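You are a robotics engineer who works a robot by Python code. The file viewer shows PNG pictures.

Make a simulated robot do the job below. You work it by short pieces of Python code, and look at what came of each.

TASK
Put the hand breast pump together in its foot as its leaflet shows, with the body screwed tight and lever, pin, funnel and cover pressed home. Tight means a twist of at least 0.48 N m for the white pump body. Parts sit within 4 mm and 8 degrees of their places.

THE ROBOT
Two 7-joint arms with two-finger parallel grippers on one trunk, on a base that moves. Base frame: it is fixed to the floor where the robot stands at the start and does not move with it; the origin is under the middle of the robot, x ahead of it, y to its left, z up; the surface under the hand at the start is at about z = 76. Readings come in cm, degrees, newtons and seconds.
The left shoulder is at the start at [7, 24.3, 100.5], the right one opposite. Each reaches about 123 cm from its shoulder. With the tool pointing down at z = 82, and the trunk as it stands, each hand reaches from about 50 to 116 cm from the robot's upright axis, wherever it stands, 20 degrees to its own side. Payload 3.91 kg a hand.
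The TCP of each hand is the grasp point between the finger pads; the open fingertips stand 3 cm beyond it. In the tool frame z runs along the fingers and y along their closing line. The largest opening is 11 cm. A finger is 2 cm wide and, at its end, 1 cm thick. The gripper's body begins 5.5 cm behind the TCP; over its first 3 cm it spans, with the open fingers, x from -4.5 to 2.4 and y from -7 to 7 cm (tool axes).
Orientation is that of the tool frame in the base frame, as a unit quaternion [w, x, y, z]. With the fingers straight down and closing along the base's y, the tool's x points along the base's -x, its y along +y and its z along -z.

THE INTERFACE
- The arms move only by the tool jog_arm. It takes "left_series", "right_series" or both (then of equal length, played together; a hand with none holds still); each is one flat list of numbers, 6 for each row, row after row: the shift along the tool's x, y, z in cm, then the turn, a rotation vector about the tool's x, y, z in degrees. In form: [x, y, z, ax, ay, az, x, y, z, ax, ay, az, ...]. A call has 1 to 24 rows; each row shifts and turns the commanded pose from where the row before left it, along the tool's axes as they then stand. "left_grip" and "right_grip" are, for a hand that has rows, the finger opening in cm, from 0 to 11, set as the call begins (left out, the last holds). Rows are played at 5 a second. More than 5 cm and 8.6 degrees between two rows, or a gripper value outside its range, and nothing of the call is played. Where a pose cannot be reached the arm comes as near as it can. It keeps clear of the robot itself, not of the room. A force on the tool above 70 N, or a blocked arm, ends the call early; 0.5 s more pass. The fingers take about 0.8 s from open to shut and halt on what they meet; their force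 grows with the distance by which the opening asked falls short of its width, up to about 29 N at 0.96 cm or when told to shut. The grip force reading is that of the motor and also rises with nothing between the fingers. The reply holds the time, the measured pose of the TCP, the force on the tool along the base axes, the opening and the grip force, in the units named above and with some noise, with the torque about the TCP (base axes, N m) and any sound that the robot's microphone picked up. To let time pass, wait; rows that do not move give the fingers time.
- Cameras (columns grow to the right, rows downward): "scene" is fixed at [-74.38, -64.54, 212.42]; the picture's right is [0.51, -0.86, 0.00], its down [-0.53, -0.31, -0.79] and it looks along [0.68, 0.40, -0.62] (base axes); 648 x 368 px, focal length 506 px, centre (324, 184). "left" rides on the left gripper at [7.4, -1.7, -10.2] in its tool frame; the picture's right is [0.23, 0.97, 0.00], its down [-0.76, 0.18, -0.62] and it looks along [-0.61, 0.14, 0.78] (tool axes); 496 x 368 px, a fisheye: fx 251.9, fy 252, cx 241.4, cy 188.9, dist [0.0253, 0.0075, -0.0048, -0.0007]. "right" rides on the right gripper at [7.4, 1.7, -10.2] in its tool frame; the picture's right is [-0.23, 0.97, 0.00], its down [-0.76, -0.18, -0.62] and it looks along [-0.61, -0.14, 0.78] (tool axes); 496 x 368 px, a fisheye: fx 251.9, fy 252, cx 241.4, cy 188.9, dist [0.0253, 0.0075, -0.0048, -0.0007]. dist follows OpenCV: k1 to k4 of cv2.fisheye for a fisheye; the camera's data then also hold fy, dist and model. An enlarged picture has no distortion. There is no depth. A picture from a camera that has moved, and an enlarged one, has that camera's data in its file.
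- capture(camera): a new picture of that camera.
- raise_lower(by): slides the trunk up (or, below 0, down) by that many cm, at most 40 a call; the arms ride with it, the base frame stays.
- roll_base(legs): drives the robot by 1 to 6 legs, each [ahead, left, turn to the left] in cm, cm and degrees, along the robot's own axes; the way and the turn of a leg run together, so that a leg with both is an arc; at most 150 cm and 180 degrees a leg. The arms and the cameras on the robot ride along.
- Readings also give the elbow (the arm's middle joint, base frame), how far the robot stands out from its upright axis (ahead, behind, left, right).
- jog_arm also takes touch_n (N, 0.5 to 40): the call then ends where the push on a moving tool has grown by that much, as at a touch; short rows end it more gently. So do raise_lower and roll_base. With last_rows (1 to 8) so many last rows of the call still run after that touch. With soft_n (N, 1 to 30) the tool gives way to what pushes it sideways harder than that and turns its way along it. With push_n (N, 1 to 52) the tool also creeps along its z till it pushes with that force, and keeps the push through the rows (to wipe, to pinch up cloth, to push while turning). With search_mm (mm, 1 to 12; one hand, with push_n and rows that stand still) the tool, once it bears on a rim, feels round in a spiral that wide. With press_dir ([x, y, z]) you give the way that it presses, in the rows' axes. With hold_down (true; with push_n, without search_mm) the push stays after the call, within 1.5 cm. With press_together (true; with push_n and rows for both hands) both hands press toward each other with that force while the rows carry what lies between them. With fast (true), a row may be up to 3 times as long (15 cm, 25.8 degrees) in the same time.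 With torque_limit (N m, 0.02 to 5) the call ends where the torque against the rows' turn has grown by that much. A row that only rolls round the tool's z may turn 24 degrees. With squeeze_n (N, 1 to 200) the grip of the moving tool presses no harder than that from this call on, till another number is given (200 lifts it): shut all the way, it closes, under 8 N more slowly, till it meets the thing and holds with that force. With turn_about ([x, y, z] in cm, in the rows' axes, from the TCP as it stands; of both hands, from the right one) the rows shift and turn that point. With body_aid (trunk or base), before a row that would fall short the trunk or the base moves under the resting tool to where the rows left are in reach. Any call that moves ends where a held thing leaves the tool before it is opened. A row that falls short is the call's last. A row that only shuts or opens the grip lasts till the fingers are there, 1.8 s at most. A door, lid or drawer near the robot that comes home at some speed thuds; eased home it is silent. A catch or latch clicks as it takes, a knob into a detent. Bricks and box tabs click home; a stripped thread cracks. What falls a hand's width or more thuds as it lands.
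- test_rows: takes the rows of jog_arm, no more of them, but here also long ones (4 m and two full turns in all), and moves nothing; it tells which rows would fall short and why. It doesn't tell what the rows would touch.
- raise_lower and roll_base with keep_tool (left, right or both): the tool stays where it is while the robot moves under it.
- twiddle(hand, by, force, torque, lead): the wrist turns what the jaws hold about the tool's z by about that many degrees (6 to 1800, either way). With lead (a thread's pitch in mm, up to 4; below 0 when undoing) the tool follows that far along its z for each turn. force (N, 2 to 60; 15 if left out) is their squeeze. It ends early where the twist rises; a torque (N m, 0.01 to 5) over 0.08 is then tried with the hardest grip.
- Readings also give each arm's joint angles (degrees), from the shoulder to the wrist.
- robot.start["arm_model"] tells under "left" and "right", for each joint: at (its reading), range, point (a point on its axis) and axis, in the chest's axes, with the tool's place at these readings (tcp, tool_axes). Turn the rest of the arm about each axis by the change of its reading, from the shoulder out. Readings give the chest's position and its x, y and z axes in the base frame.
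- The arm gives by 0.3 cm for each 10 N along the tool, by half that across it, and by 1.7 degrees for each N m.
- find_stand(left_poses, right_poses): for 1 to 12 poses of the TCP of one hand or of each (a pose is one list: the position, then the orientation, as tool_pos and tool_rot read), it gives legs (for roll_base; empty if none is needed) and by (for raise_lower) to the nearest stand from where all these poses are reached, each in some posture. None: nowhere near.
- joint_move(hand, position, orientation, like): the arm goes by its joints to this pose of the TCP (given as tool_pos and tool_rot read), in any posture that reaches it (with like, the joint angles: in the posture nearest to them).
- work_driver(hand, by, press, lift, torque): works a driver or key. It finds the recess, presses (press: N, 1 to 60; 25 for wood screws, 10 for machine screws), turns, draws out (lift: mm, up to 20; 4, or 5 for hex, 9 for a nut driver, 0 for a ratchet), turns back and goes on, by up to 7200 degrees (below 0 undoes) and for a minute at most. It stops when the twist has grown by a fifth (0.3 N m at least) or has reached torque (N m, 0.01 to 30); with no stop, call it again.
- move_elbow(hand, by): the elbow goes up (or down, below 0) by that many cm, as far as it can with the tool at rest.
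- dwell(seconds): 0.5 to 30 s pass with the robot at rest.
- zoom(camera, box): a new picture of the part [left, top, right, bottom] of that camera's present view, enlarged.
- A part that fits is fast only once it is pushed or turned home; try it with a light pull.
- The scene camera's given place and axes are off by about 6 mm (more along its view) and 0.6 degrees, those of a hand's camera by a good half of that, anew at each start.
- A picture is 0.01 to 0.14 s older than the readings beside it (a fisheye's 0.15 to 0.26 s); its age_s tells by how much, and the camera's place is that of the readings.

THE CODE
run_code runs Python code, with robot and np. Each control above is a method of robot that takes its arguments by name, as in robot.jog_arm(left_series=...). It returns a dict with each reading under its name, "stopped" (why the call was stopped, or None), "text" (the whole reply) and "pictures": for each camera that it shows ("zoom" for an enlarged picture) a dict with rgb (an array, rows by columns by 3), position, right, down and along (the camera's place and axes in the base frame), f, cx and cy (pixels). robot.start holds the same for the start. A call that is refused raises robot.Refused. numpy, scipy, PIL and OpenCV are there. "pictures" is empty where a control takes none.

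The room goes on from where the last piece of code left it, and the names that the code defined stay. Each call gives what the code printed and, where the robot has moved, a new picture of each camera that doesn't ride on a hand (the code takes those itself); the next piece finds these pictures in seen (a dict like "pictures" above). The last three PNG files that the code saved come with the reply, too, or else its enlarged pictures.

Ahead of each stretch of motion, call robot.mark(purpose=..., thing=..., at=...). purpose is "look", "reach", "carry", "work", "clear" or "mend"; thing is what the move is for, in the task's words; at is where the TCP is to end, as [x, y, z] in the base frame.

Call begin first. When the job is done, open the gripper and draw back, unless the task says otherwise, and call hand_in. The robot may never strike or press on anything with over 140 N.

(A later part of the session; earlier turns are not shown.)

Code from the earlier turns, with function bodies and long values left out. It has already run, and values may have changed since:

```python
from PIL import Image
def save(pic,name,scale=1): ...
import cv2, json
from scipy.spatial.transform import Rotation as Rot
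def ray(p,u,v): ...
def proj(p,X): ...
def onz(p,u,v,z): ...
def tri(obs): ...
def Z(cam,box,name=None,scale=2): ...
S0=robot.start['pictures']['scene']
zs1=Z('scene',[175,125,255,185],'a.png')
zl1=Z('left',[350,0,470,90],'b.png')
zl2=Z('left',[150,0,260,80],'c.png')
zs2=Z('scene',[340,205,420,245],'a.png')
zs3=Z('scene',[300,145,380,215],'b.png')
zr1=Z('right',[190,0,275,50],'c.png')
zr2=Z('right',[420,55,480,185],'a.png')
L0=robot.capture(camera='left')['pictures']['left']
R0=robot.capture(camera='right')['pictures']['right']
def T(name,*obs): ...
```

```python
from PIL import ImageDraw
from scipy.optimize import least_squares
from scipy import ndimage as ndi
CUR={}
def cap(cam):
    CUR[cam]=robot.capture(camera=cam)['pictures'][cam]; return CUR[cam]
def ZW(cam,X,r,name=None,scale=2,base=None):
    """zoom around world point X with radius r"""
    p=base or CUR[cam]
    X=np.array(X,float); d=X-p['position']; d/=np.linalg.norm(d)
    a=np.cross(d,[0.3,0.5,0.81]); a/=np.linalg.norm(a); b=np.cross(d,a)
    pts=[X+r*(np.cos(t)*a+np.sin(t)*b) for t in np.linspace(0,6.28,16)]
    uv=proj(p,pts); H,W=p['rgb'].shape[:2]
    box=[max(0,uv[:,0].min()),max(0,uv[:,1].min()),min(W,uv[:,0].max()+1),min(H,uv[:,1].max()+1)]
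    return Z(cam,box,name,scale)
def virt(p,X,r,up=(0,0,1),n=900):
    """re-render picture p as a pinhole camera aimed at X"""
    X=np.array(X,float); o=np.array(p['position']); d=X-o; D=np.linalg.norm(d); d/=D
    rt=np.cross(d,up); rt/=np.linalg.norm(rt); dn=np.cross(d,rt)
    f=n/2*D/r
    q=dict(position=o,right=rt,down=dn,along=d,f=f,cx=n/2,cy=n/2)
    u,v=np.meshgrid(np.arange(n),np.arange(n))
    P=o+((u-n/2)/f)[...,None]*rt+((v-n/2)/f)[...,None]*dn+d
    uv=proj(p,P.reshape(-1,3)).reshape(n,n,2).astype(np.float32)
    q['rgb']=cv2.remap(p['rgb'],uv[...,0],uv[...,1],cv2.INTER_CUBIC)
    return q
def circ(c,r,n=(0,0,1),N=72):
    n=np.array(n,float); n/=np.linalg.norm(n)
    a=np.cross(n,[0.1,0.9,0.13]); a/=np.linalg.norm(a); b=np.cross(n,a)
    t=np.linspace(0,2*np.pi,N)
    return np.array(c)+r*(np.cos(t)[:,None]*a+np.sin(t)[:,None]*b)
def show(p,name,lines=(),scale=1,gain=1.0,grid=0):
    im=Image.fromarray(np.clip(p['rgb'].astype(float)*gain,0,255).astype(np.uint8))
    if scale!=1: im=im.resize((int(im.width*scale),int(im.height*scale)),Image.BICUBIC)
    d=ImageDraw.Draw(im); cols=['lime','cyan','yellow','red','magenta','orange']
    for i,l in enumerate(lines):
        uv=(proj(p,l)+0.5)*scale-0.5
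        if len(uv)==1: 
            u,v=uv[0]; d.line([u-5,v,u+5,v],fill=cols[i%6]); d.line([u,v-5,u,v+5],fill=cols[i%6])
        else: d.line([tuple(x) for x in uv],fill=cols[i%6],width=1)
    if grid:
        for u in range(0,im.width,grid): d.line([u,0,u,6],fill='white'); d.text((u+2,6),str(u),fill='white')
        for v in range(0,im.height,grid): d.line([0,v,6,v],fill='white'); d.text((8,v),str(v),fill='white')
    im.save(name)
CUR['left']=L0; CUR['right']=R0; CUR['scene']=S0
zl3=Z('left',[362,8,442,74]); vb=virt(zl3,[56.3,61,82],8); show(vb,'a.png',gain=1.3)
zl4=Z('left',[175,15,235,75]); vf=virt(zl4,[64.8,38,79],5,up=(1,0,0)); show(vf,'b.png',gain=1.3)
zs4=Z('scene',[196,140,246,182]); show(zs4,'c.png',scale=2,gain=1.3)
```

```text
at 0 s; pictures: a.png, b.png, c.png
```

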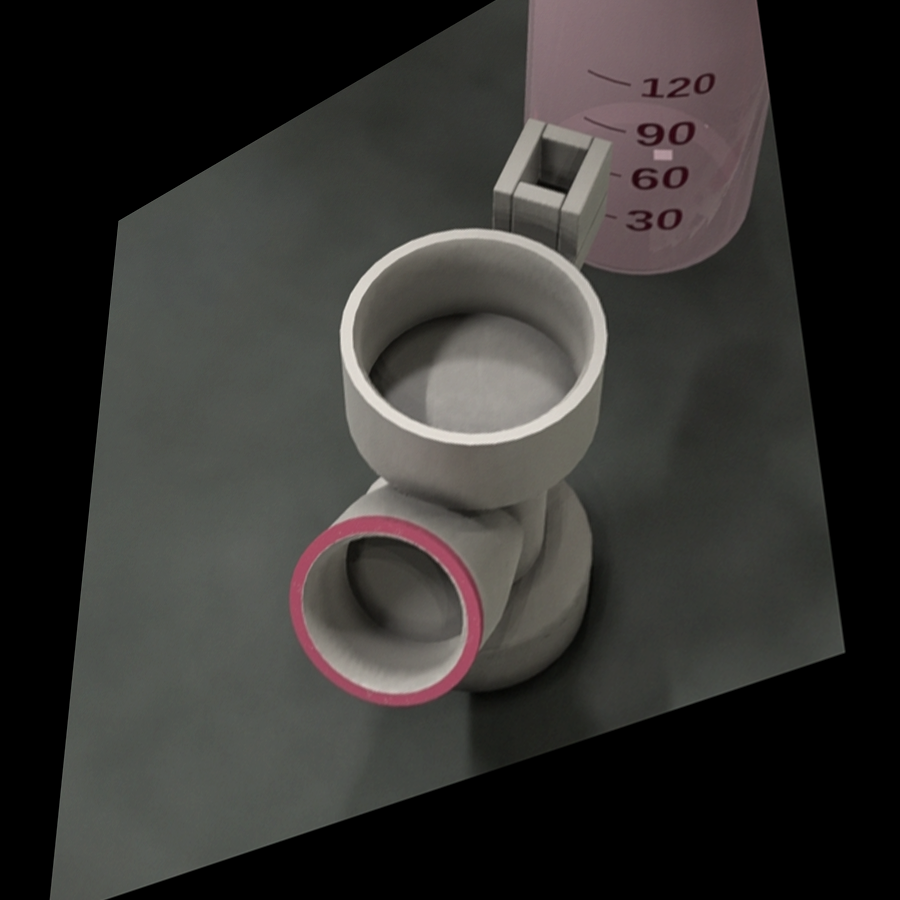

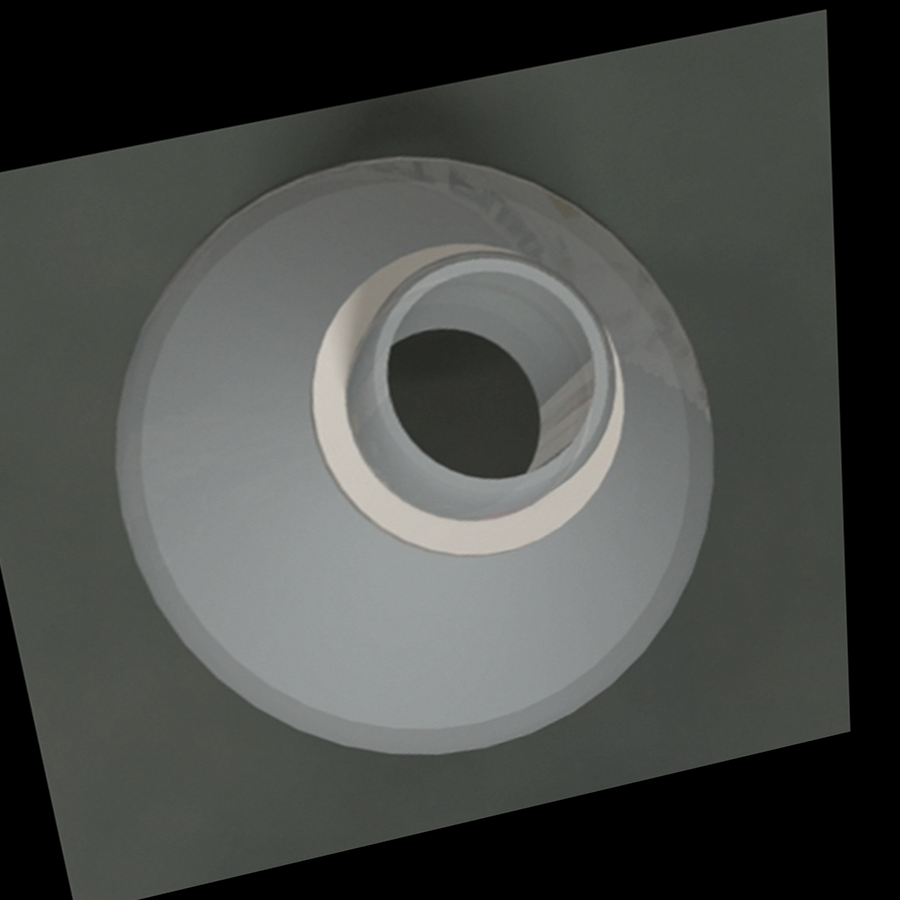

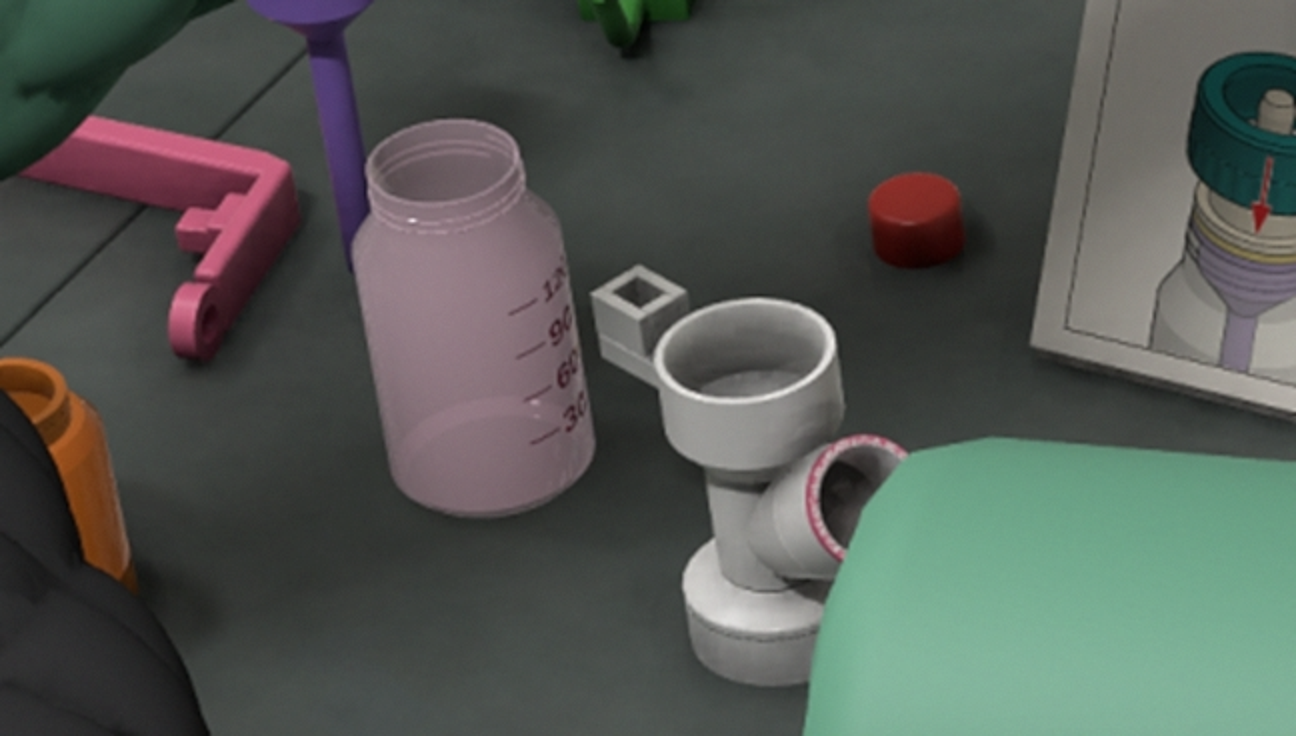

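```python
cor={
'valve':[('s',zs3,756,382),('l',L0,92,230),('r',zr2,424,303)],
'diaph':[('s',zs3,819,106),('r',zr2,406,885)],
'cup':[('s',zs1,790,433),('l',zl1,286,802)],
'sq':[('s',zs1,716,386),('l',zl1,356,853)],
'neck':[('s',zs1,578,299),('l',zl1,502,928)],
'ytop':[('s',zs3,404,405),('l',L0,192,131)],
'wtube':[('s',zs3,820,477),('r',R0,857,46)],
'wsmall':[('s',zs3,573,432),('r',R0,949,48),('l',L0,97,133)],
'teal':[('s',zs3,842,256),('r',zr2,331,652)],
'standback':[('s',zs3,685,133),('r',zr2,590,750)],
'leafR':[('s',zs3,524,380),('l',L0,180,196)],
'leafL':[('s',zs1,991,425),('l',L0,722,230)],
'pleafL':[('s',zs3,1037,420),('r',R0,780,220)],
'red':[('s',zs1,909,322),('l',L0,768,283)],
'green':[('s',zs3,1255,497),('r',R0,647,186)],
'spider':[('s',zs1,714,150),('l',L0,845,367)],
'orange':[('s',zs1,276,458),('l',zl1,858,632)],
}
names=list(cor)
X0=np.array([tri([(p,u/2,v/2) for _,p,u,v in cor[n]])[0] for n in names])
def adj(p,rv,dt):
    q=dict(p); Rm=Rot.from_rotvec(rv).as_matrix()
    for k in ('right','down','along'): q[k]=Rm@np.array(p[k])
    q['position']=np.array(p['position'])+dt
    return q
def resf(x):
    cams={k:(x[i*6:i*6+3],x[i*6+3:i*6+6]) for i,k in enumerate('slr')}
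    X=x[18:].reshape(-1,3); out=[]
    for n,P in zip(names,X):
        for c,p,u,v in cor[n]:
            q=adj(p,*cams[c]); d=ray(q,u/2,v/2)
            out+=list(np.cross(P-q['position'],d)/0.08)
    out+=list(cams['s'][0]/0.01)+list(cams['s'][1]/0.7)
    for c in 'lr': out+=list(cams[c][0]/0.005)+list(cams[c][1]/0.3)
    return np.array(out)
sol=least_squares(resf,np.r_[np.zeros(18),X0.ravel()])
print(sol.x[:18].reshape(6,3)); print(np.sqrt(np.mean(sol.fun**2)))
PT={n:P for n,P in zip(names,sol.x[18:].reshape(-1,3))}
for n in names: print(n,PT[n])
SC=(sol.x[0:3],sol.x[3:6])
def sc(p): return adj(p,*SC)
```

```text
[[-0.004  0.006  0.   ]
 [ 0.081 -0.289 -0.315]
 [-0.002 -0.002  0.004]
 [ 0.056  0.08  -0.127]
 [ 0.002  0.002 -0.005]
 [-0.071 -0.027  0.185]]
0.3696890999863746
valve [78.843 12.67  77.81 ]
diaph [97.297 19.437 77.954]
cup [56.521 61.324 84.96 ]
sq [57.194 65.093 85.129]
neck [57.988 71.979 85.981]
ytop [69.453 23.72  78.583]
wtube [69.939  5.145 82.076]
wsmall [69.742 16.076 79.934]
teal [87.522 13.251 78.517]
standback [94.264 24.421 76.563]
leafR [75.289 21.519 76.794]
leafL [68.848 62.996 77.064]
pleafL [83.572  2.181 76.911]
red [71.389 68.641 78.177]
green [77.64  -9.762 81.922]
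spider [76.594 82.453 78.441]
orange [47.955 77.798 83.129]
at 0 s; pictures: none, as the robot has not moved
```

```python
def edgepts(p,c,r,n=(0,0,1),w=5,pol=0,arc=None,N=120,sig=1.0,ch=None,minstr=0):
    """edge points near projected circle. pol>0: brighter outside; <0: darker outside"""
    P=circ(c,r,n,N); P2=circ(c,r*1.02,n,N)
    uv=proj(p,P); t=np.gradient(uv,axis=0); nr=np.stack([t[:,1],-t[:,0]],1); nr/=np.linalg.norm(nr,axis=1)[:,None]
    nr*=np.sign(np.sum(nr*(proj(p,P2)-uv),1))[:,None]
    img=p['rgb'].astype(float)
    img=img.mean(2) if ch is None else img@np.array(ch,float)
    img=ndi.gaussian_filter(img,sig)
    s=np.arange(-w,w+.01,0.25); out=[]; st=[]
    H,W=img.shape; cc=proj(p,c)[0]
    for q,m in zip(uv,nr):
        if arc is not None:
            a=np.degrees(np.arctan2(q[1]-cc[1],q[0]-cc[0]))
            if not any(((a-a0)%360)<=((a1-a0)%360) for a0,a1 in arc): continue
        pts=q+s[:,None]*m
        if pts.min()<1 or pts[:,0].max()>W-2 or pts[:,1].max()>H-2: continue
        g=np.gradient(ndi.map_coordinates(img,[pts[:,1],pts[:,0]],order=3,prefilter=False))*4
        g=np.abs(g) if pol==0 else g*pol
        i=np.argmax(g)
        if 0<i<len(s)-1 and g[i]>minstr: out.append(pts[i]); st.append(g[i])
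    return np.array(out)
def rays(p,uv): return np.array([ray(p,u,v) for u,v in uv])
def cres(o,D,c,r,n):
    n=np.array(n,float); n/=np.linalg.norm(n)
    t=((c-o)@n)/(D@n); P=o+D*t[:,None]; e=P-c; L=np.linalg.norm(e,axis=1)
    # scale by foreshortening so that residual is across the ray
    e/=L[:,None]; tg=np.cross(n,e); m=np.cross(tg,D); m/=np.linalg.norm(m,axis=1)[:,None]
    return (L-r)*np.abs(np.sum(m*e,1))
def fitc(obs,c,r,n=(0,0,1),free='xyr'):
    data=[(np.array(p['position']),rays(p,uv)) for p,uv in obs]
    n=np.array(n,float); n/=np.linalg.norm(n); a=np.cross(n,[0.1,0.9,0.13]); a/=np.linalg.norm(a); b=np.cross(n,a)
    x0=np.r_[c,r,0,0].astype(float); idx=[i for i,k in enumerate('xyzrnn') if k in free]
    def un(y):
        x=x0.copy(); x[idx]=y; nn=n+x[4]*a+x[5]*b; return x[:3],x[3],nn/np.linalg.norm(nn)
    f=lambda y: np.concatenate([cres(o,D,*un(y)) for o,D in data])
    s=least_squares(f,x0[idx],loss='soft_l1',f_scale=0.015)
    c,r,nn=un(s.x); return c,r,nn,np.median(np.abs(s.fun))
cup_o=fitc([(vb,[(340,335),(607,340),(473,229),(473,444)])],[56.5,61.2,85.1],2.3); print('cup outer',cup_o)
cup_i=fitc([(vb,[(353,333),(594,338),(473,238),(473,433)])],[56.5,61.2,85.1],2.1); print('cup inner',cup_i)
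sq=[onz(vb,u,v,85.2) for u,v in [(532,119),(612,139),(581,211),(494,190),(542,139),(591,152),(567,193),(517,181)]]
print(np.array(sq)); sq=np.array(sq)
print('outer',[np.linalg.norm(sq[i]-sq[(i+1)%4]) for i in range(4)],'inner',[np.linalg.norm(sq[4+i]-sq[4+(i+1)%4]) for i in range(4)])
d=sq[:4].mean(0)-cup_o[0]; print('sq centre',sq[:4].mean(0),np.linalg.norm(d[:2]),np.degrees(np.arctan2(d[1],d[0])))
hd=d.copy(); hd[2]=0; hd/=np.linalg.norm(hd)
ring=[(385,517),(290,597),(398,706),(483,622),(460,552),(330,530),(315,668),(455,685)]
D=rays(vb,ring); s4=sc(zs4); D2=rays(s4,np.array([(862,434),(806,495),(838,561),(906,452),(822,452)])/2)
def f(x): 
    n=-hd*np.cos(x[3])+np.array([0,0,np.sin(x[3])]); c=cup_o[0]-hd*x[0]+np.array([0,0,x[1]])
    return np.r_[cres(vb['position'],D,c,x[2],n)]
s=least_squares(f,[3.5,-2.5,1.6,0.8]); print('port',s.x,np.degrees(s.x[3]),s.fun)
x=s.x; pc=cup_o[0]-hd*x[0]+np.array([0,0,x[1]]); pn=-hd*np.cos(x[3])+np.array([0,0,np.sin(x[3])])
print('port inner',fitc([(vb,[(302,597),(467,625),(385,533),(395,693)])],pc,1.3,pn,free='r'))
c=cup_o[0]
bc=np.array([57.99,71.98,0])
ls=[circ(c,cup_o[1]),circ(pc,x[2],pn),circ([c[0],c[1],76],2.25),circ([c[0],c[1],77.6],2.25),circ([c[0],c[1],82.9],cup_o[1]),circ(bc+[0,0,86],1.85),circ(bc+[0,0,76],2.6),circ(bc+[0,0,83.6],2.6)]
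show(vb,'a.png',ls,gain=1.3); show(s4,'b.png',ls,scale=2,gain=1.3)
fr=fitc([(vf,[(116,460),(714,455),(415,156),(415,754)])],[64.8,38,76.2],3.3); print('funnel rim',fr)
for nm,pts in [('inner ring',[(141,455),(690,450),(418,729),(230,250)]),('collar',[(312,398),(624,400),(468,554),(460,243)]),('stem base',[(346,398),(470,520),(560,485),(385,485)]),('stem top out',[(375,372),(608,372),(490,257),(495,490)]),('stem top in',[(388,372),(594,372),(490,271),(494,478)])]:
    q=fitc([(vf,pts)],[fr[0][0],fr[0][1],80],1.5,free='zr'); print(nm,q)
```

```text
cup outer (array([56.615, 61.376, 85.1  ]), np.float64(2.2080471425888963), array([0., 0., 1.]), np.float64(0.0009019090076284202))
cup inner (array([56.614, 61.382, 85.1  ]), np.float64(1.997406648813136), array([0., 0., 1.]), np.float64(0.0036019042504624454))
[[56.662 66.14  85.2  ]
 [58.133 65.98  85.2  ]
 [57.895 64.241 85.2  ]
 [56.337 64.381 85.2  ]
 [56.926 65.714 85.2  ]
 [57.825 65.601 85.2  ]
 [57.585 64.586 85.2  ]
 [56.686 64.667 85.2  ]]
outer [np.float64(1.479586728041888), np.float64(1.755114605816676), np.float64(1.5639403586742209), np.float64(1.7891903533101639)] inner [np.float64(0.9058968492275591), np.float64(1.0424965484880415), np.float64(0.9027745180967239), np.float64(1.0742278831235696)]
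sq centre [57.257 65.185 85.2  ] 3.86314709857018 80.44291241616233
port [ 3.918 -2.974  1.685  0.738] 42.294358146489195 [-0.036  0.032 -0.027  0.005  0.038 -0.016  0.008 -0.001]
port inner (array([55.965, 57.512, 82.126]), np.float64(1.421866311911392), array([-0.123, -0.729,  0.673]), np.float64(0.025279630344700807))
funnel rim (array([65.154, 38.024, 76.2  ]), np.float64(3.629752303923189), array([0., 0., 1.]), np.float64(0.002893135795194212))
inner ring (array([65.154, 38.024, 76.181]), np.float64(3.331598013453619), array([0., 0., 1.]), np.float64(0.003065138449013225))
collar (array([65.154, 38.024, 80.671]), np.float64(1.6633585850625592), array([0., 0., 1.]), np.float64(0.013604532165878985))
stem base (array([65.154, 38.024, 80.978]), np.float64(1.3430307968749098), array([0., 0., 1.]), np.float64(0.005355512945456917))
stem top out (array([65.154, 38.024, 82.368]), np.float64(1.1801558383008464), array([0., 0., 1.]), np.float64(0.019086194185070023))
stem top in (array([65.154, 38.024, 82.305]), np.float64(1.0488480232501594), array([0., 0., 1.]), np.float64(0.020524666861051387))
at 0 s; pictures: a.png, b.png
```

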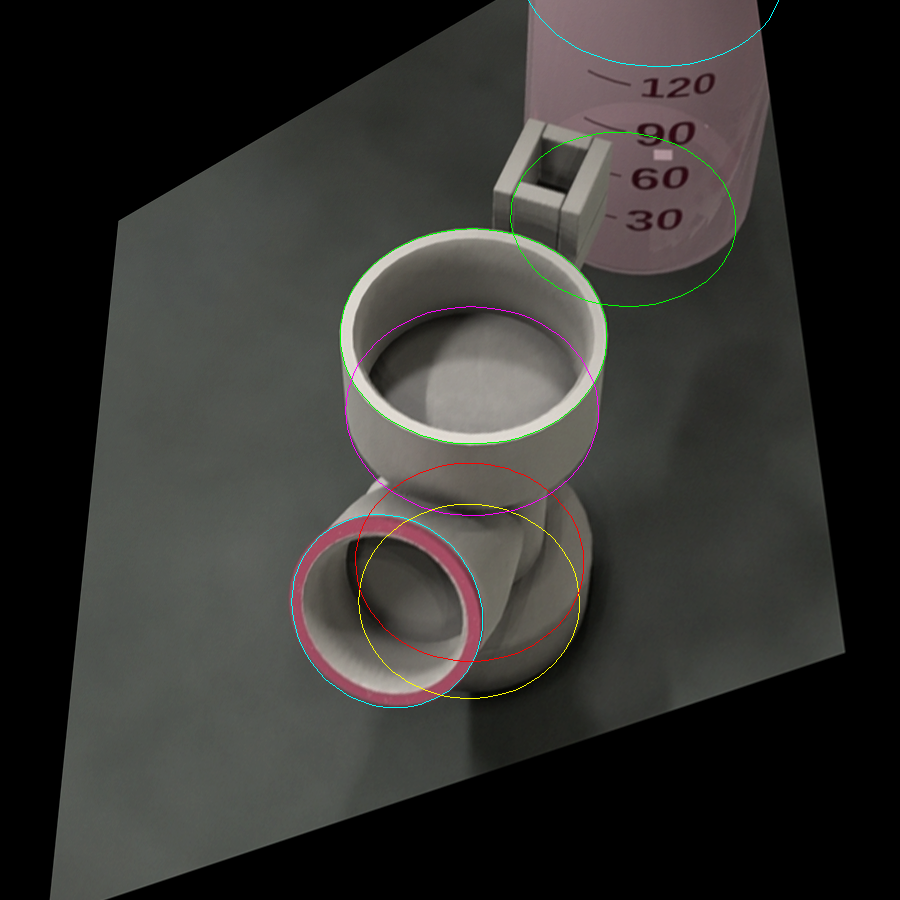

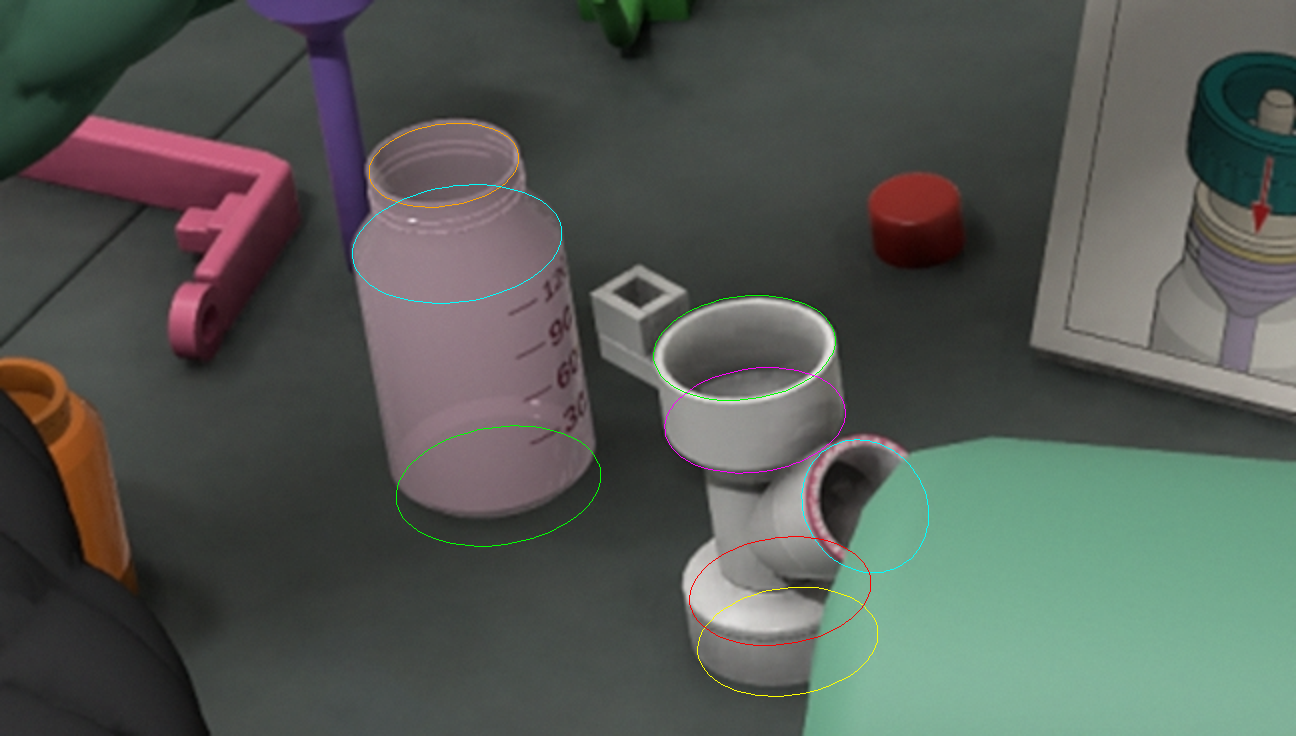

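```python
s0=sc(S0); s1=sc(zs1); s2=sc(zs2); s3=sc(zs3)
ft=fitc([(s2,np.array([(912,335),(1169,352),(1040,258),(1040,432),(955,402),(1135,408)])/2),(zr1,np.array([(172,140),(784,170),(490,565),(265,435),(715,420)])/2)],[65,-18,78.8],3,free='xyzr'); print('foot ring',ft)
print('inner',fitc([(zr1,np.array([(196,140),(760,170),(495,515),(285,405),(690,395)])/2)],ft[0],2.7,free='r'))
fl=fitc([(s2,np.array([(837,408),(1225,425),(1035,548),(880,490),(1185,505)])/2),(zr1,np.array([(57,130),(917,170),(505,718),(175,530),(815,540)])/2)],[65,-18,76.5],4.7,free='xyzr'); print('flange',fl)
print('floor',fitc([(zr1,np.array([(235,170),(737,180)])/2)],[ft[0][0],ft[0][1],76.6],2.7,free='r'))
for nm,(u,v),z in [('clear bottle base',(442,240),76.3),('teal cap',(451,216),77),('teat',(421,210),76.5),('glass',(337,212),76.3),('cover',(312,207.5),77)]:
    print(nm,onz(s0,u,v,z))
print('clear top',tri([(s0,445,215),(R0,155/2,122/2)]))
print('pin head',onz(s2,400/2,272/2,80),'pin base',onz(s2,395/2,388/2,76.7))
print('cover knob',onz(s3,345/2,617/2,78.8))
print('purple top',tri([(s1,497/2,135/2),(L0,977/2,287/2)]),'bottom',onz(L0,903/2,230/2,76.3))
print('lever eye',onz(s1,408/2,408/2,77),'corner',onz(s1,467/2,297/2,77.8),'handle pt',onz(s1,330/2,264/2,77.8))
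print('wall corner floor',onz(s0,557,310,0),onz(s0,553,366,0))
print('wall',onz(s3,600/2,17/2,76.2),onz(s3,1095/2,125/2,76.2))
zs5=Z('scene',[235,85,365,185]); show(zs5,'a.png',scale=2,gain=1.3,grid=100)
zs6=Z('scene',[365,105,510,215]); show(zs6,'b.png',scale=2,gain=1.3,grid=100)
```

```text
foot ring (array([ 65.425, -18.201,  78.452]), np.float64(3.0207845391287327), array([0., 0., 1.]), np.float64(0.024491670511370627))
inner (array([ 65.425, -18.201,  78.452]), np.float64(2.6864528923494913), array([0., 0., 1.]), np.float64(0.08863358986886997))
flange (array([ 65.456, -18.17 ,  76.065]), np.float64(4.598270906947158), array([0., 0., 1.]), np.float64(0.01662776625462728))
floor (array([ 65.425, -18.201,  76.6  ]), np.float64(2.6526794999934014), array([0., 0., 1.]), np.float64(0.03835262630839893))
clear bottle base [ 66.525 -33.553  76.3  ]
teal cap [ 80.508 -32.045  77.   ]
teat [ 78.365 -20.223  76.5  ]
glass [60.138  8.592 76.3  ]
cover [56.663 18.307 77.   ]
clear top (array([ 66.231, -32.744,  88.788]), array([0.165, 0.165]))
pin head [58.35  -4.649 80.   ] pin base [57.912 -4.923 76.7  ]
cover knob [56.746 18.718 78.8  ]
purple top (array([62.341, 79.195, 88.182]), array([0.016, 0.016])) bottom [62.405 81.854 76.3  ]
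lever eye [58.647 82.481 77.   ] corner [64.539 84.633 77.8  ] handle pt [63.56  90.673 77.8  ]
wall corner floor [127.31  -84.719   0.   ] [ 93.082 -89.447   0.   ]
wall [100.734  32.388  76.2  ] [104.514   9.408  76.2  ]
at 0 s; pictures: a.png, b.png
```

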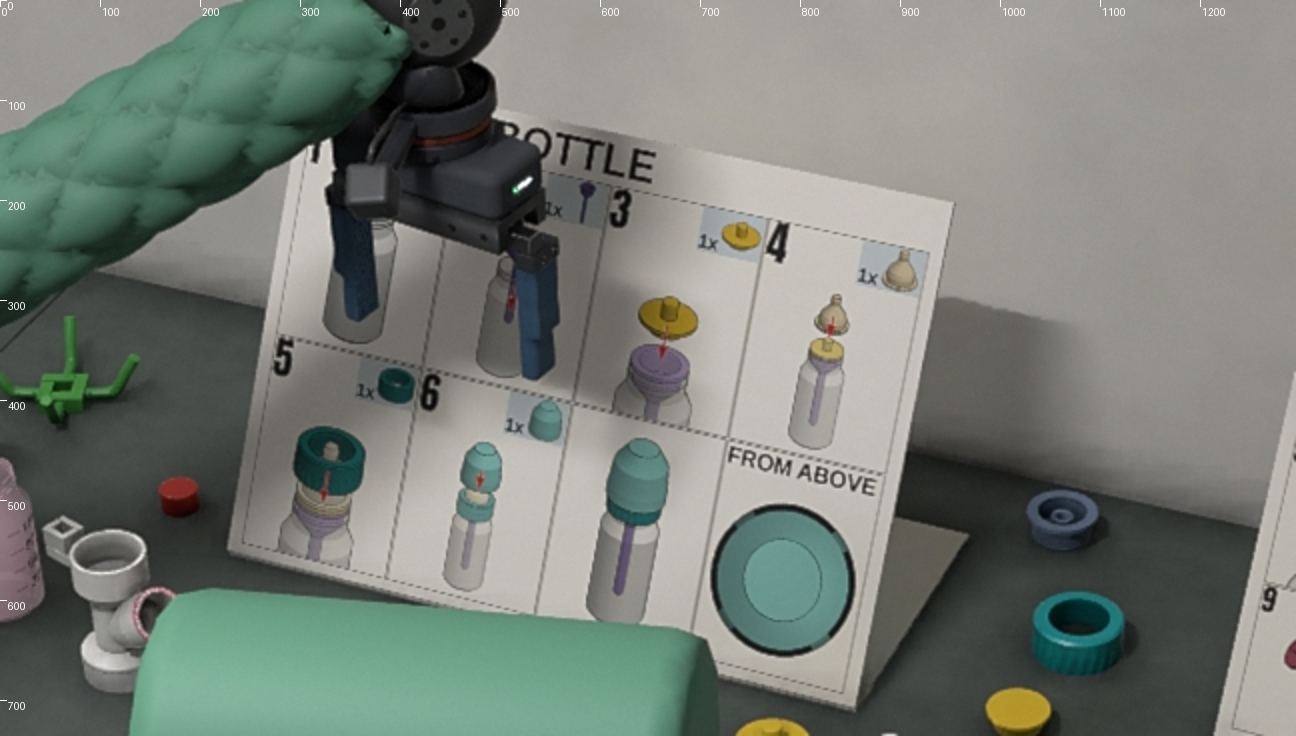

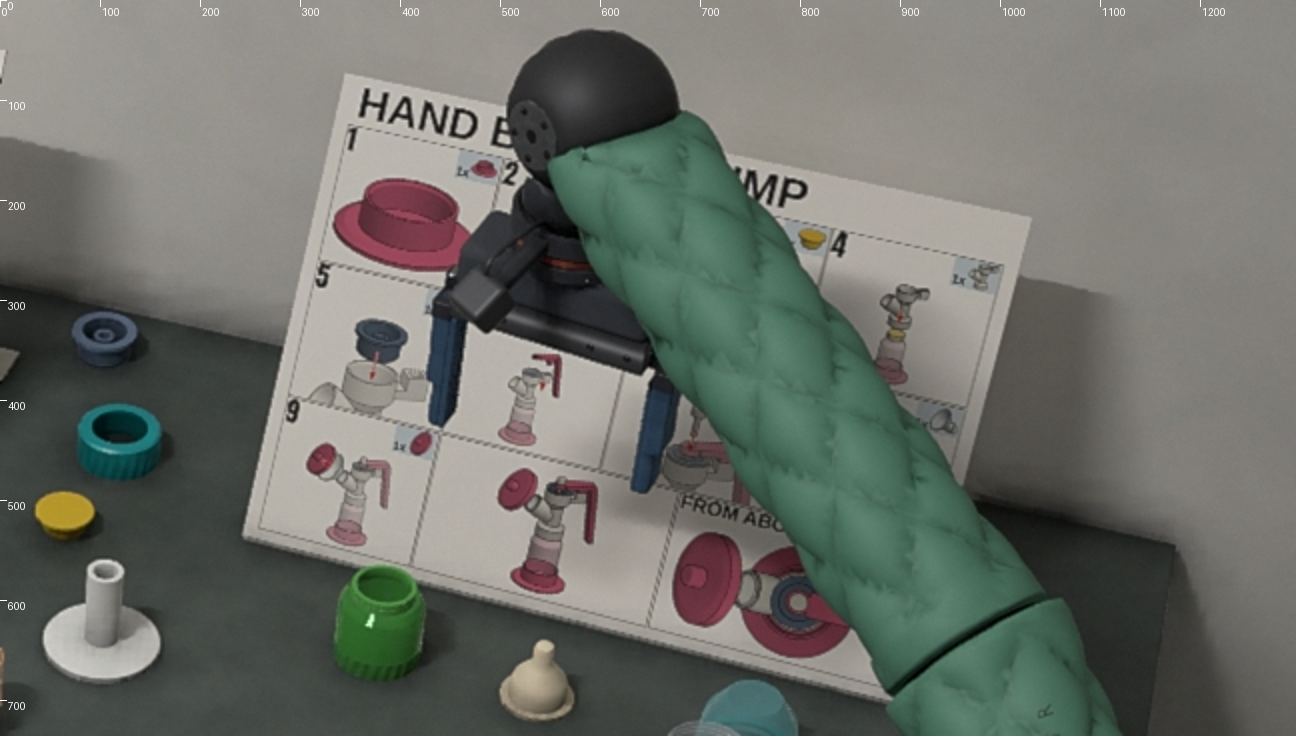

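```python
TN=np.array([0.987,0.160,0]); TY=np.array([-0.160,0.987,0])
def onplane(p,u,v,P0,n):
    d=ray(p,u,v); o=np.array(p['position']); return o+d*((np.array(P0)-o)@n)/(d@n)
s5=sc(zs5); s6=sc(zs6)
print('mid leaflet top right',onplane(s5,954/2,202/2,PT['leafR'],TY))
print('pump leaflet top left',onplane(s6,345/2,73/2,PT['pleafL'],TY))
zl5=Z('left',[430,70,496,165]); vl=virt(zl5,[64,84,80],12); show(vl,'a.png',gain=1.4,grid=100)
show(zl5,'b.png',scale=2,gain=1.4,grid=100)
zs7=Z('scene',[170,120,235,180]); show(zs7,'c.png',scale=2,gain=1.4,grid=100)
```

```text
mid leaflet top right [ 90.444  23.975 102.605]
pump leaflet top left [100.28    4.889 101.67 ]
at 0 s; pictures: a.png, b.png, c.png
```

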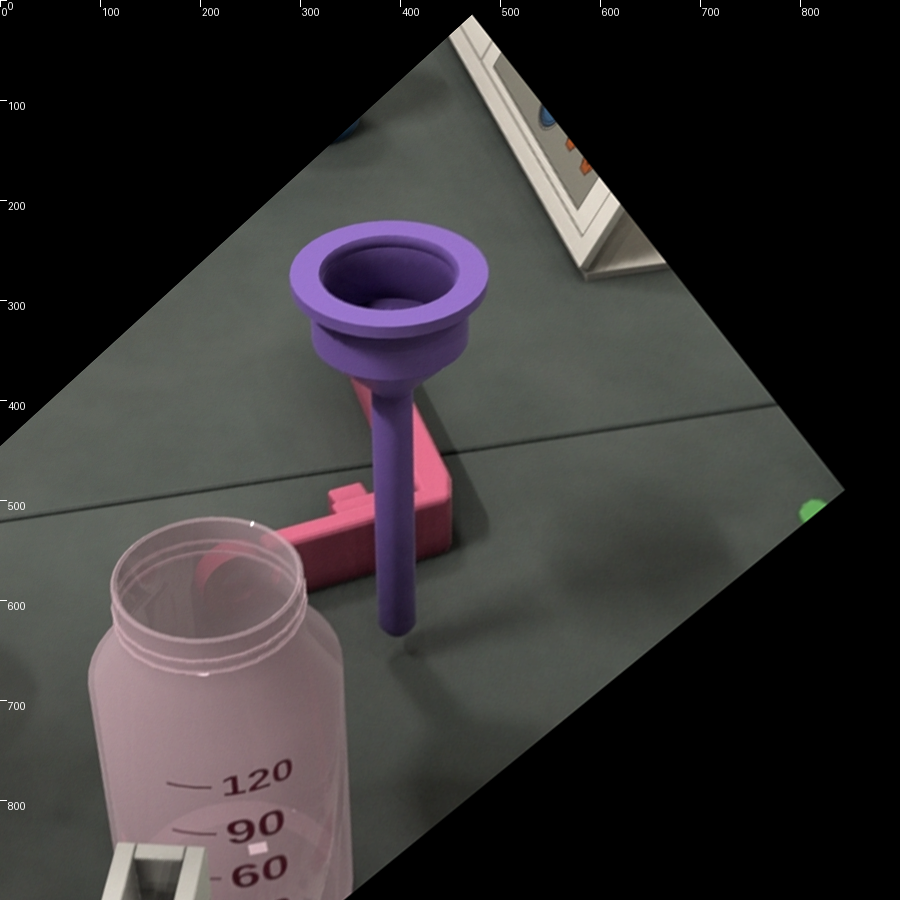

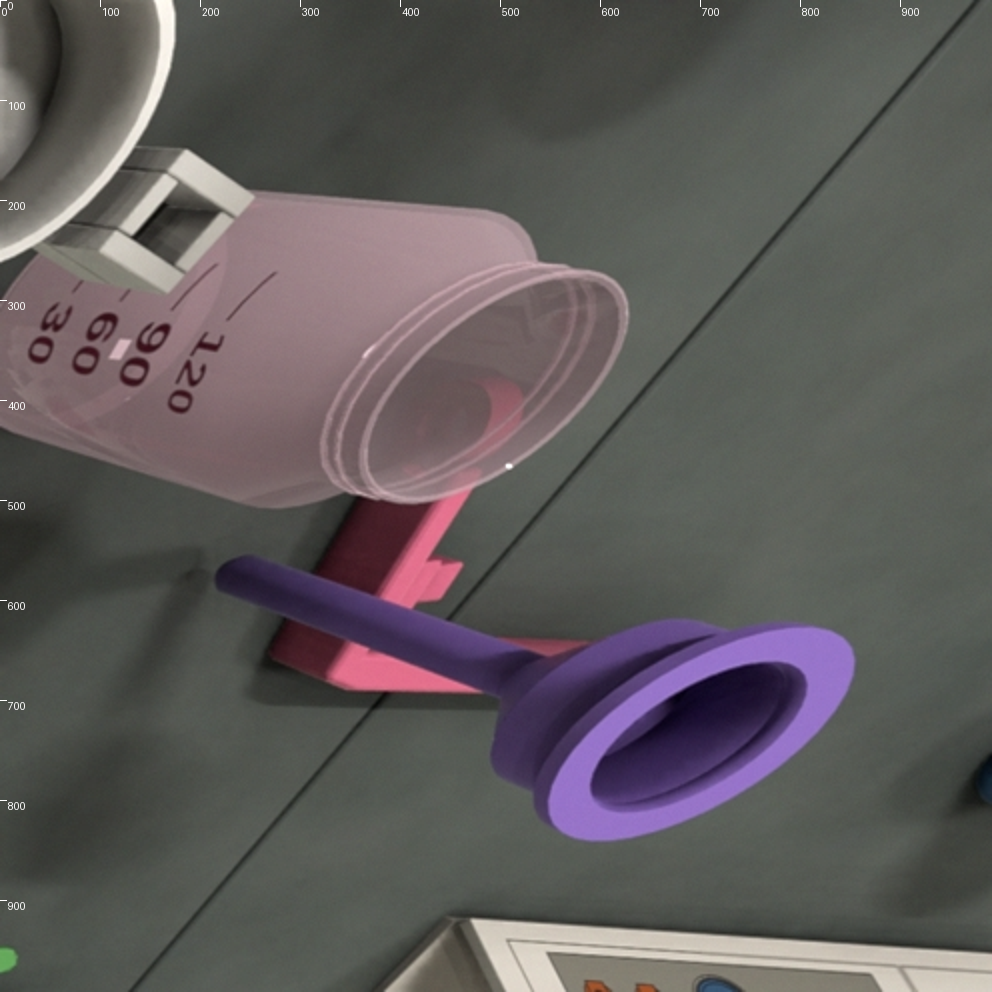

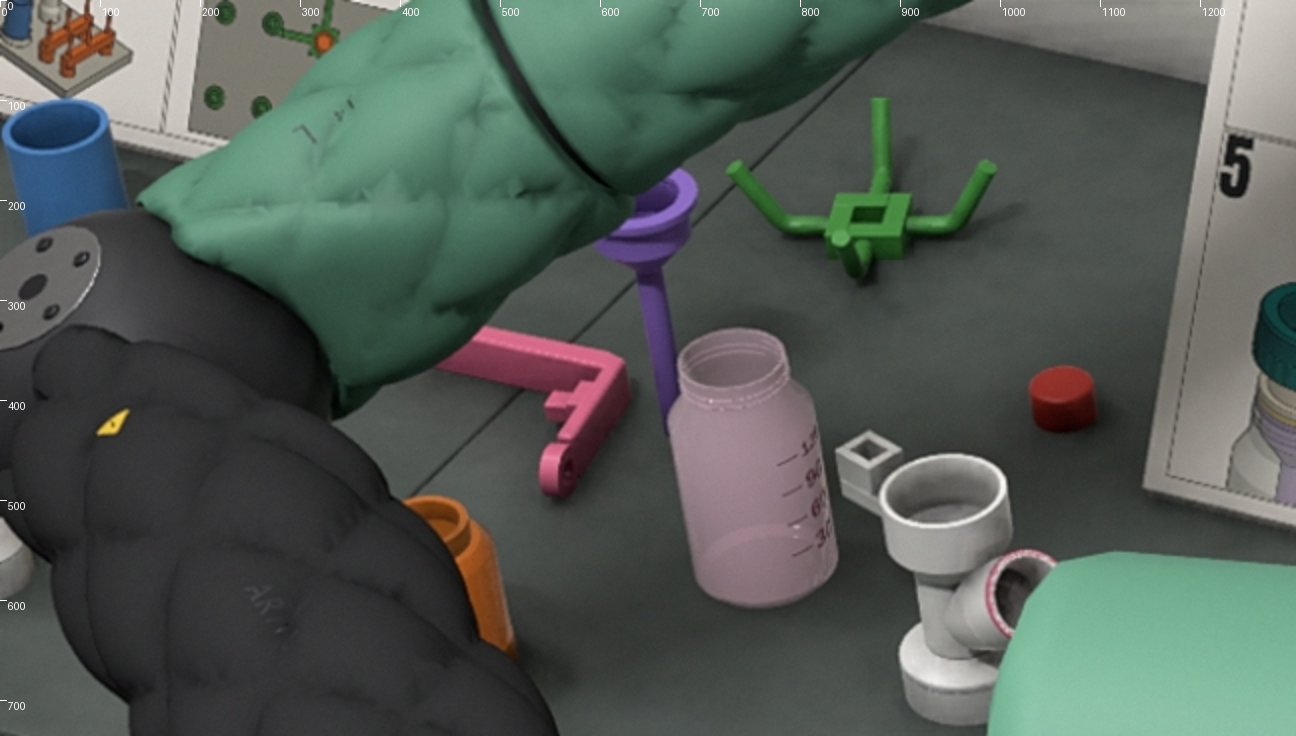

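```python
AM=robot.start['arm_model']
ST=dict(robot.start)
def q2R(q): return Rot.from_quat([q[1],q[2],q[3],q[0]]).as_matrix()
def R2q(R): q=Rot.from_matrix(R).as_quat(); return [float(q[3]),float(q[0]),float(q[1]),float(q[2])]
def unit(v): v=np.array(v,float); return v/np.linalg.norm(v)
def ori(z,x):
    z=unit(z); x=np.array(x,float); x=unit(x-z*(x@z)); return np.stack([x,np.cross(z,x),z],1)
def az(a,e=0): a,e=np.radians([a,e]); return np.array([np.cos(a)*np.cos(e),np.sin(a)*np.cos(e),np.sin(e)])
def down(cam_az,lean=0):
    """fingers down, camera toward azimuth cam_az; lean>0: wrist leans away from the camera side"""
    h=az(cam_az); l=np.radians(lean)
    return ori(h*np.sin(l)+np.array([0,0,-np.cos(l)]),h*np.cos(l)+np.array([0,0,np.sin(l)]))
def chest(dz=0): 
    C=np.array(ST['chest axes']).T
    return np.array(ST['chest position'])+[0,0,dz],C
def rotm(a,t):
    K=np.array([[0,-a[2],a[1]],[a[2],0,-a[0]],[-a[1],a[0],0]]); return np.eye(3)+np.sin(t)*K+(1-np.cos(t))*K@K
def fk(h,q,dz=0,full=False):
    m=AM[h]; R=np.eye(3); t=np.zeros(3); pts=[]; axs=[]
    for i in range(7):
        p=np.array(m['point'][i]); a=unit(m['axis'][i])
        pts.append(R@p+t); axs.append(R@a)
        Ri=rotm(a,np.radians(q[i]-m['at'][i])); t=R@(p-Ri@p)+t; R=R@Ri
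    c,C=chest(dz)
    P=c+C@(R@np.array(m['tcp'])+t); RR=C@R@np.array(m['tool_axes']).T
    if full: return P,RR,np.array([c+C@p for p in pts]),np.array([C@a for a in axs])
    return P,RR
def ik(h,P,R,q0,dz=0,it=60,center=0.0):
    q=np.array(q0,float); rg=np.array(AM[h]['range'])
    for k in range(it):
        p,r,pts,axs=fk(h,q,dz,True)
        e=np.r_[(P-p)/30,Rot.from_matrix(R@r.T).as_rotvec()]
        if np.linalg.norm(e)<1e-4 and (center==0 or k>30): break
        J=np.vstack([np.cross(axs,p-pts).T/30,axs.T])
        Ji=J.T@np.linalg.inv(J@J.T+1e-3*np.eye(6))
        dq=Ji@e
        if center:
            mid=rg.mean(1); hw=(rg[:,1]-rg[:,0])/2; g=-((q-mid)/hw)**5
            dq+=center*(np.eye(7)-np.linalg.pinv(J)@J)@g
        s=min(1,0.3/max(np.abs(dq).max(),1e-9))
        q=np.clip(q+np.degrees(dq*s),rg[:,0],rg[:,1])
    p,r,pts,axs=fk(h,q,dz,True)
    return q,np.linalg.norm(P-p),np.degrees(Rot.from_matrix(R@r.T).magnitude()),pts
for h in ('left','right'): print(fk(h,ST[h+'_joint angles'])[0],ST[h+'_tool_pos'])
F=np.array([65.43,-18.19,0])
def pathik(h,keys,dz,q=None,verbose=True):
    q=np.array(ST[h+'_joint angles']) if q is None else q
    P,R=fk(h,q,dz)
    for nm,P1,R1 in keys:
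        P1=np.array(P1,float); rv=Rot.from_matrix(R1@R.T).as_rotvec(); n=int(max(np.linalg.norm(P1-P)/6,np.degrees(np.linalg.norm(rv))/10,1))+1
        worst=0
        for s in np.linspace(0,1,n+1)[1:]:
            q,ep,er,pts=ik(h,P+(P1-P)*s,Rot.from_rotvec(rv*s).as_matrix()@R,q,dz,it=12,center=0.05); worst=max(worst,ep,er)
        P,R=P1,R1
        if verbose: print(f'{nm:10s}',np.round(q).astype(int),'err %.1f %.1f worst %.1f'%(ep,er,worst),'elbow',np.round(pts[3]))
    return q
up=np.array([0,0,1.])
PA=165
keysL=[('bottle',[58,72,84],down(250)),('over foot',F+[0,0,92],down(150)),('body',[56.6,61.3,86],down(260)),('over',F+[0,0,96],down(200)),
('lever',[63,92,79.3],down(279)),('mid',[60,30,105],ori(az(-60,-45),up)),('lever in',[72.4,-17.8,88.5],ori(az(PA+90,0),up)),
('handover',[55,25,105],ori(az(-75,0),up)),('funnel in',F+7.4*az(PA)+[0,0,94],ori(az(PA+180,-42),up)),('cover',[56.7,18.5,81],down(300))]
keysR=[('valve',[78.8,12.7,79.5],down(200)),('neck',F+[0,0,88],down(180)),('x',[55,-30,95],down(90,40)),('hold',F+[0,0,82],ori(az(50,-10),up)),
('dia',[97.3,19.4,80],down(30,30)),('pin',[58,-5,82],down(90)),('funnel',[65,38,84],down(120)),('handover',[55,18,105],ori(az(105,0),up))]
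for dz in (10,20,30):
    print('dz',dz); pathik('left',keysL,dz); print(); pathik('right',keysR,dz)
```

```text
[ 66.921  43.752 102.132] [67.78, 43.92, 101.55]
[ 74.01  -19.177 100.76 ] [74.84, -19.0, 100.16]
dz 10
bottle     [ 69  92 -77 104  89 -81  82] err 0.0 0.0 worst 0.0 elbow [  9.  78. 110.]
over foot  [ 93  12 -93 101  93 -87  59] err 0.0 0.0 worst 0.0 elbow [ 61.  32. 113.]
body       [ 85  91 -91 115  87 -84 104] err 0.0 0.0 worst 0.0 elbow [ 10.  78. 110.]
over       [ 98  12 -94 100  97 -87 108] err 0.0 0.0 worst 0.0 elbow [ 60.  32. 117.]
lever      [ 75  84 -87  72  92 -78  86] err 0.0 0.0 worst 0.0 elbow [ 16.  78. 108.]
mid        [ 80  81 -69 131 105 -55 168] err 0.0 0.0 worst 0.0 elbow [ 19.  77. 110.]
lever in   [ 49  19 -56  93 128 -51 110] err 0.0 0.0 worst 0.0 elbow [48. 39. 78.]
handover   [  7  66  -3 134 136 -36 125] err 0.0 0.0 worst 0.0 elbow [14. 74. 89.]
funnel in  [   9  -23  -36  128  -33 -101  172] err 6.2 11.6 worst 12.3 elbow [18.  1. 62.]
cover      [  22  -23   14  131  -59 -115   71] err 15.6 28.3 worst 28.4 elbow [29.  4. 65.]

valve      [ 84  14 -95  85  85 -83  52] err 0.0 0.0 worst 0.0 elbow [ 60. -33. 105.]
neck       [ 91  50 -95 120  88 -86  69] err 0.0 0.0 worst 0.0 elbow [ 44. -63. 111.]
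x          [ 81  81 -81 130 118 -62 131] err 0.0 0.0 worst 0.0 elbow [ 19. -77. 109.]
hold       [ 10  51 -26 127  64 -24 167] err 0.0 0.0 worst 0.0 elbow [ 16. -65.  76.]
dia        [ 46 -23 -10  65  -4 -85 171] err 0.4 0.2 worst 0.4 elbow [45. -2. 79.]
pin        [  53   32  -60  124   67 -113  169] err 0.0 0.0 worst 8.5 elbow [ 46. -50.  83.]
funnel     [ 81  -9 -88  78  80 -92 147] err 0.0 0.0 worst 0.0 elbow [ 59. -12. 102.]
handover   [ 52  23 -54 120 108 -40 144] err 0.0 0.0 worst 0.0 elbow [ 48. -42.  80.]
dz 20
bottle     [ 62  90 -80 101  86 -72  82] err 0.0 0.0 worst 0.0 elbow [ 11.  78. 119.]
over foot  [ 84  12 -94 100  84 -86  59] err 0.0 0.0 worst 0.0 elbow [ 60.  31. 115.]
body       [ 71  89 -88 113  83 -74 105] err 0.0 0.0 worst 0.0 elbow [ 12.  78. 119.]
over       [ 88  12 -93 100  87 -87 109] err 0.0 0.0 worst 0.0 elbow [ 61.  32. 118.]
lever      [ 63  81 -84  68  94 -70  85] err 0.0 0.0 worst 0.0 elbow [ 18.  77. 115.]
mid        [ 67  81 -67 132  97 -48 166] err 0.0 0.0 worst 0.0 elbow [ 18.  77. 117.]
lever in   [ 42  17 -54  87 125 -55 102] err 0.0 0.0 worst 0.0 elbow [44. 37. 82.]
handover   [ -2  57  -2 132 130 -41 118] err 0.0 0.0 worst 0.0 elbow [10. 70. 91.]
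funnel in  [ -2 -23 -35 126 -33 -87 172] err 4.7 9.7 worst 9.7 elbow [ 8.  1. 71.]
cover      [  10  -23   11  126  -38 -115   89] err 7.2 14.5 worst 14.5 elbow [20.  4. 72.]

valve      [ 78  12 -96  82  79 -79  51] err 0.0 0.0 worst 0.0 elbow [ 59. -32. 108.]
neck       [ 81  50 -94 118  79 -83  69] err 0.0 0.0 worst 0.0 elbow [ 44. -63. 114.]
x          [ 67  80 -79 128 111 -56 127] err 0.0 0.0 worst 0.0 elbow [ 19. -77. 116.]
hold       [ 49  64 -85 120 108  13 132] err 0.0 0.0 worst 0.0 elbow [ 27. -71. 103.]
dia        [ 109  -20 -147   66  164  -10  172] err 22.4 21.1 worst 22.4 elbow [ 55.  -4. 134.]
pin        [ 126   -2 -147  123  106  -17  172] err 12.3 15.6 worst 19.6 elbow [ 53. -20. 150.]
funnel     [  90  -13 -110   76   95  -71  147] err 0.0 0.0 worst 6.0 elbow [ 59.  -9. 119.]
handover   [ 50  27 -63 118 117 -34 128] err 0.0 0.0 worst 0.0 elbow [ 46. -46.  90.]
dz 30
bottle     [ 55  85 -82  96  84 -63  82] err 0.0 0.0 worst 0.0 elbow [ 14.  78. 126.]
over foot  [ 75  11 -94  97  75 -85  57] err 0.0 0.0 worst 0.0 elbow [ 59.  31. 116.]
body       [ 57  85 -84 109  78 -66 106] err 0.0 0.0 worst 0.0 elbow [ 14.  78. 126.]
over       [ 77  11 -92  98  77 -87 107] err 0.0 0.0 worst 0.0 elbow [ 59.  31. 118.]
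lever      [ 52  75 -78  61  95 -63  82] err 0.0 0.0 worst 0.0 elbow [ 21.  76. 120.]
mid        [ 52  80 -65 130  89 -41 164] err 0.0 0.0 worst 0.0 elbow [ 18.  77. 124.]
lever in   [ 36  13 -51  79 123 -61  94] err 0.0 0.0 worst 0.0 elbow [40. 34. 88.]
handover   [ -7  48  -2 127 125 -48 111] err 0.0 0.0 worst 0.0 elbow [ 6. 65. 94.]
funnel in  [-11 -23 -31 121 -31 -73 172] err 3.9 8.0 worst 8.0 elbow [ 1.  1. 82.]
cover      [   2   -1   -6  120   -1 -115  125] err 2.5 7.5 worst 7.5 elbow [13. 22. 76.]

valve      [ 71  11 -97  76  74 -75  48] err 0.0 0.0 worst 0.0 elbow [ 58. -31. 112.]
neck       [ 71  48 -93 114  71 -79  68] err 0.0 0.0 worst 0.0 elbow [ 44. -62. 117.]
x          [ 53  77 -75 124 105 -50 123] err 0.0 0.0 worst 0.0 elbow [ 20. -76. 122.]
hold       [ 11  51 -44 111 119  -6 103] err 0.0 0.0 worst 0.0 elbow [ 16. -65.  95.]
dia        [ 100  -21 -147   59  164   -8  172] err 24.7 21.4 worst 24.7 elbow [ 57.  -3. 136.]
pin        [ 123  -16 -147  121  129    0  160] err 25.6 22.7 worst 25.6 elbow [ 52.  -7. 155.]
funnel     [  81  -13 -111   70   87  -70  146] err 0.0 0.0 worst 20.5 elbow [ 58.  -8. 121.]
handover   [ 38  25 -60 114 115 -40 119] err 0.0 0.0 worst 0.0 elbow [ 40. -44.  92.]
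at 0 s; pictures: none, as the robot has not moved
```

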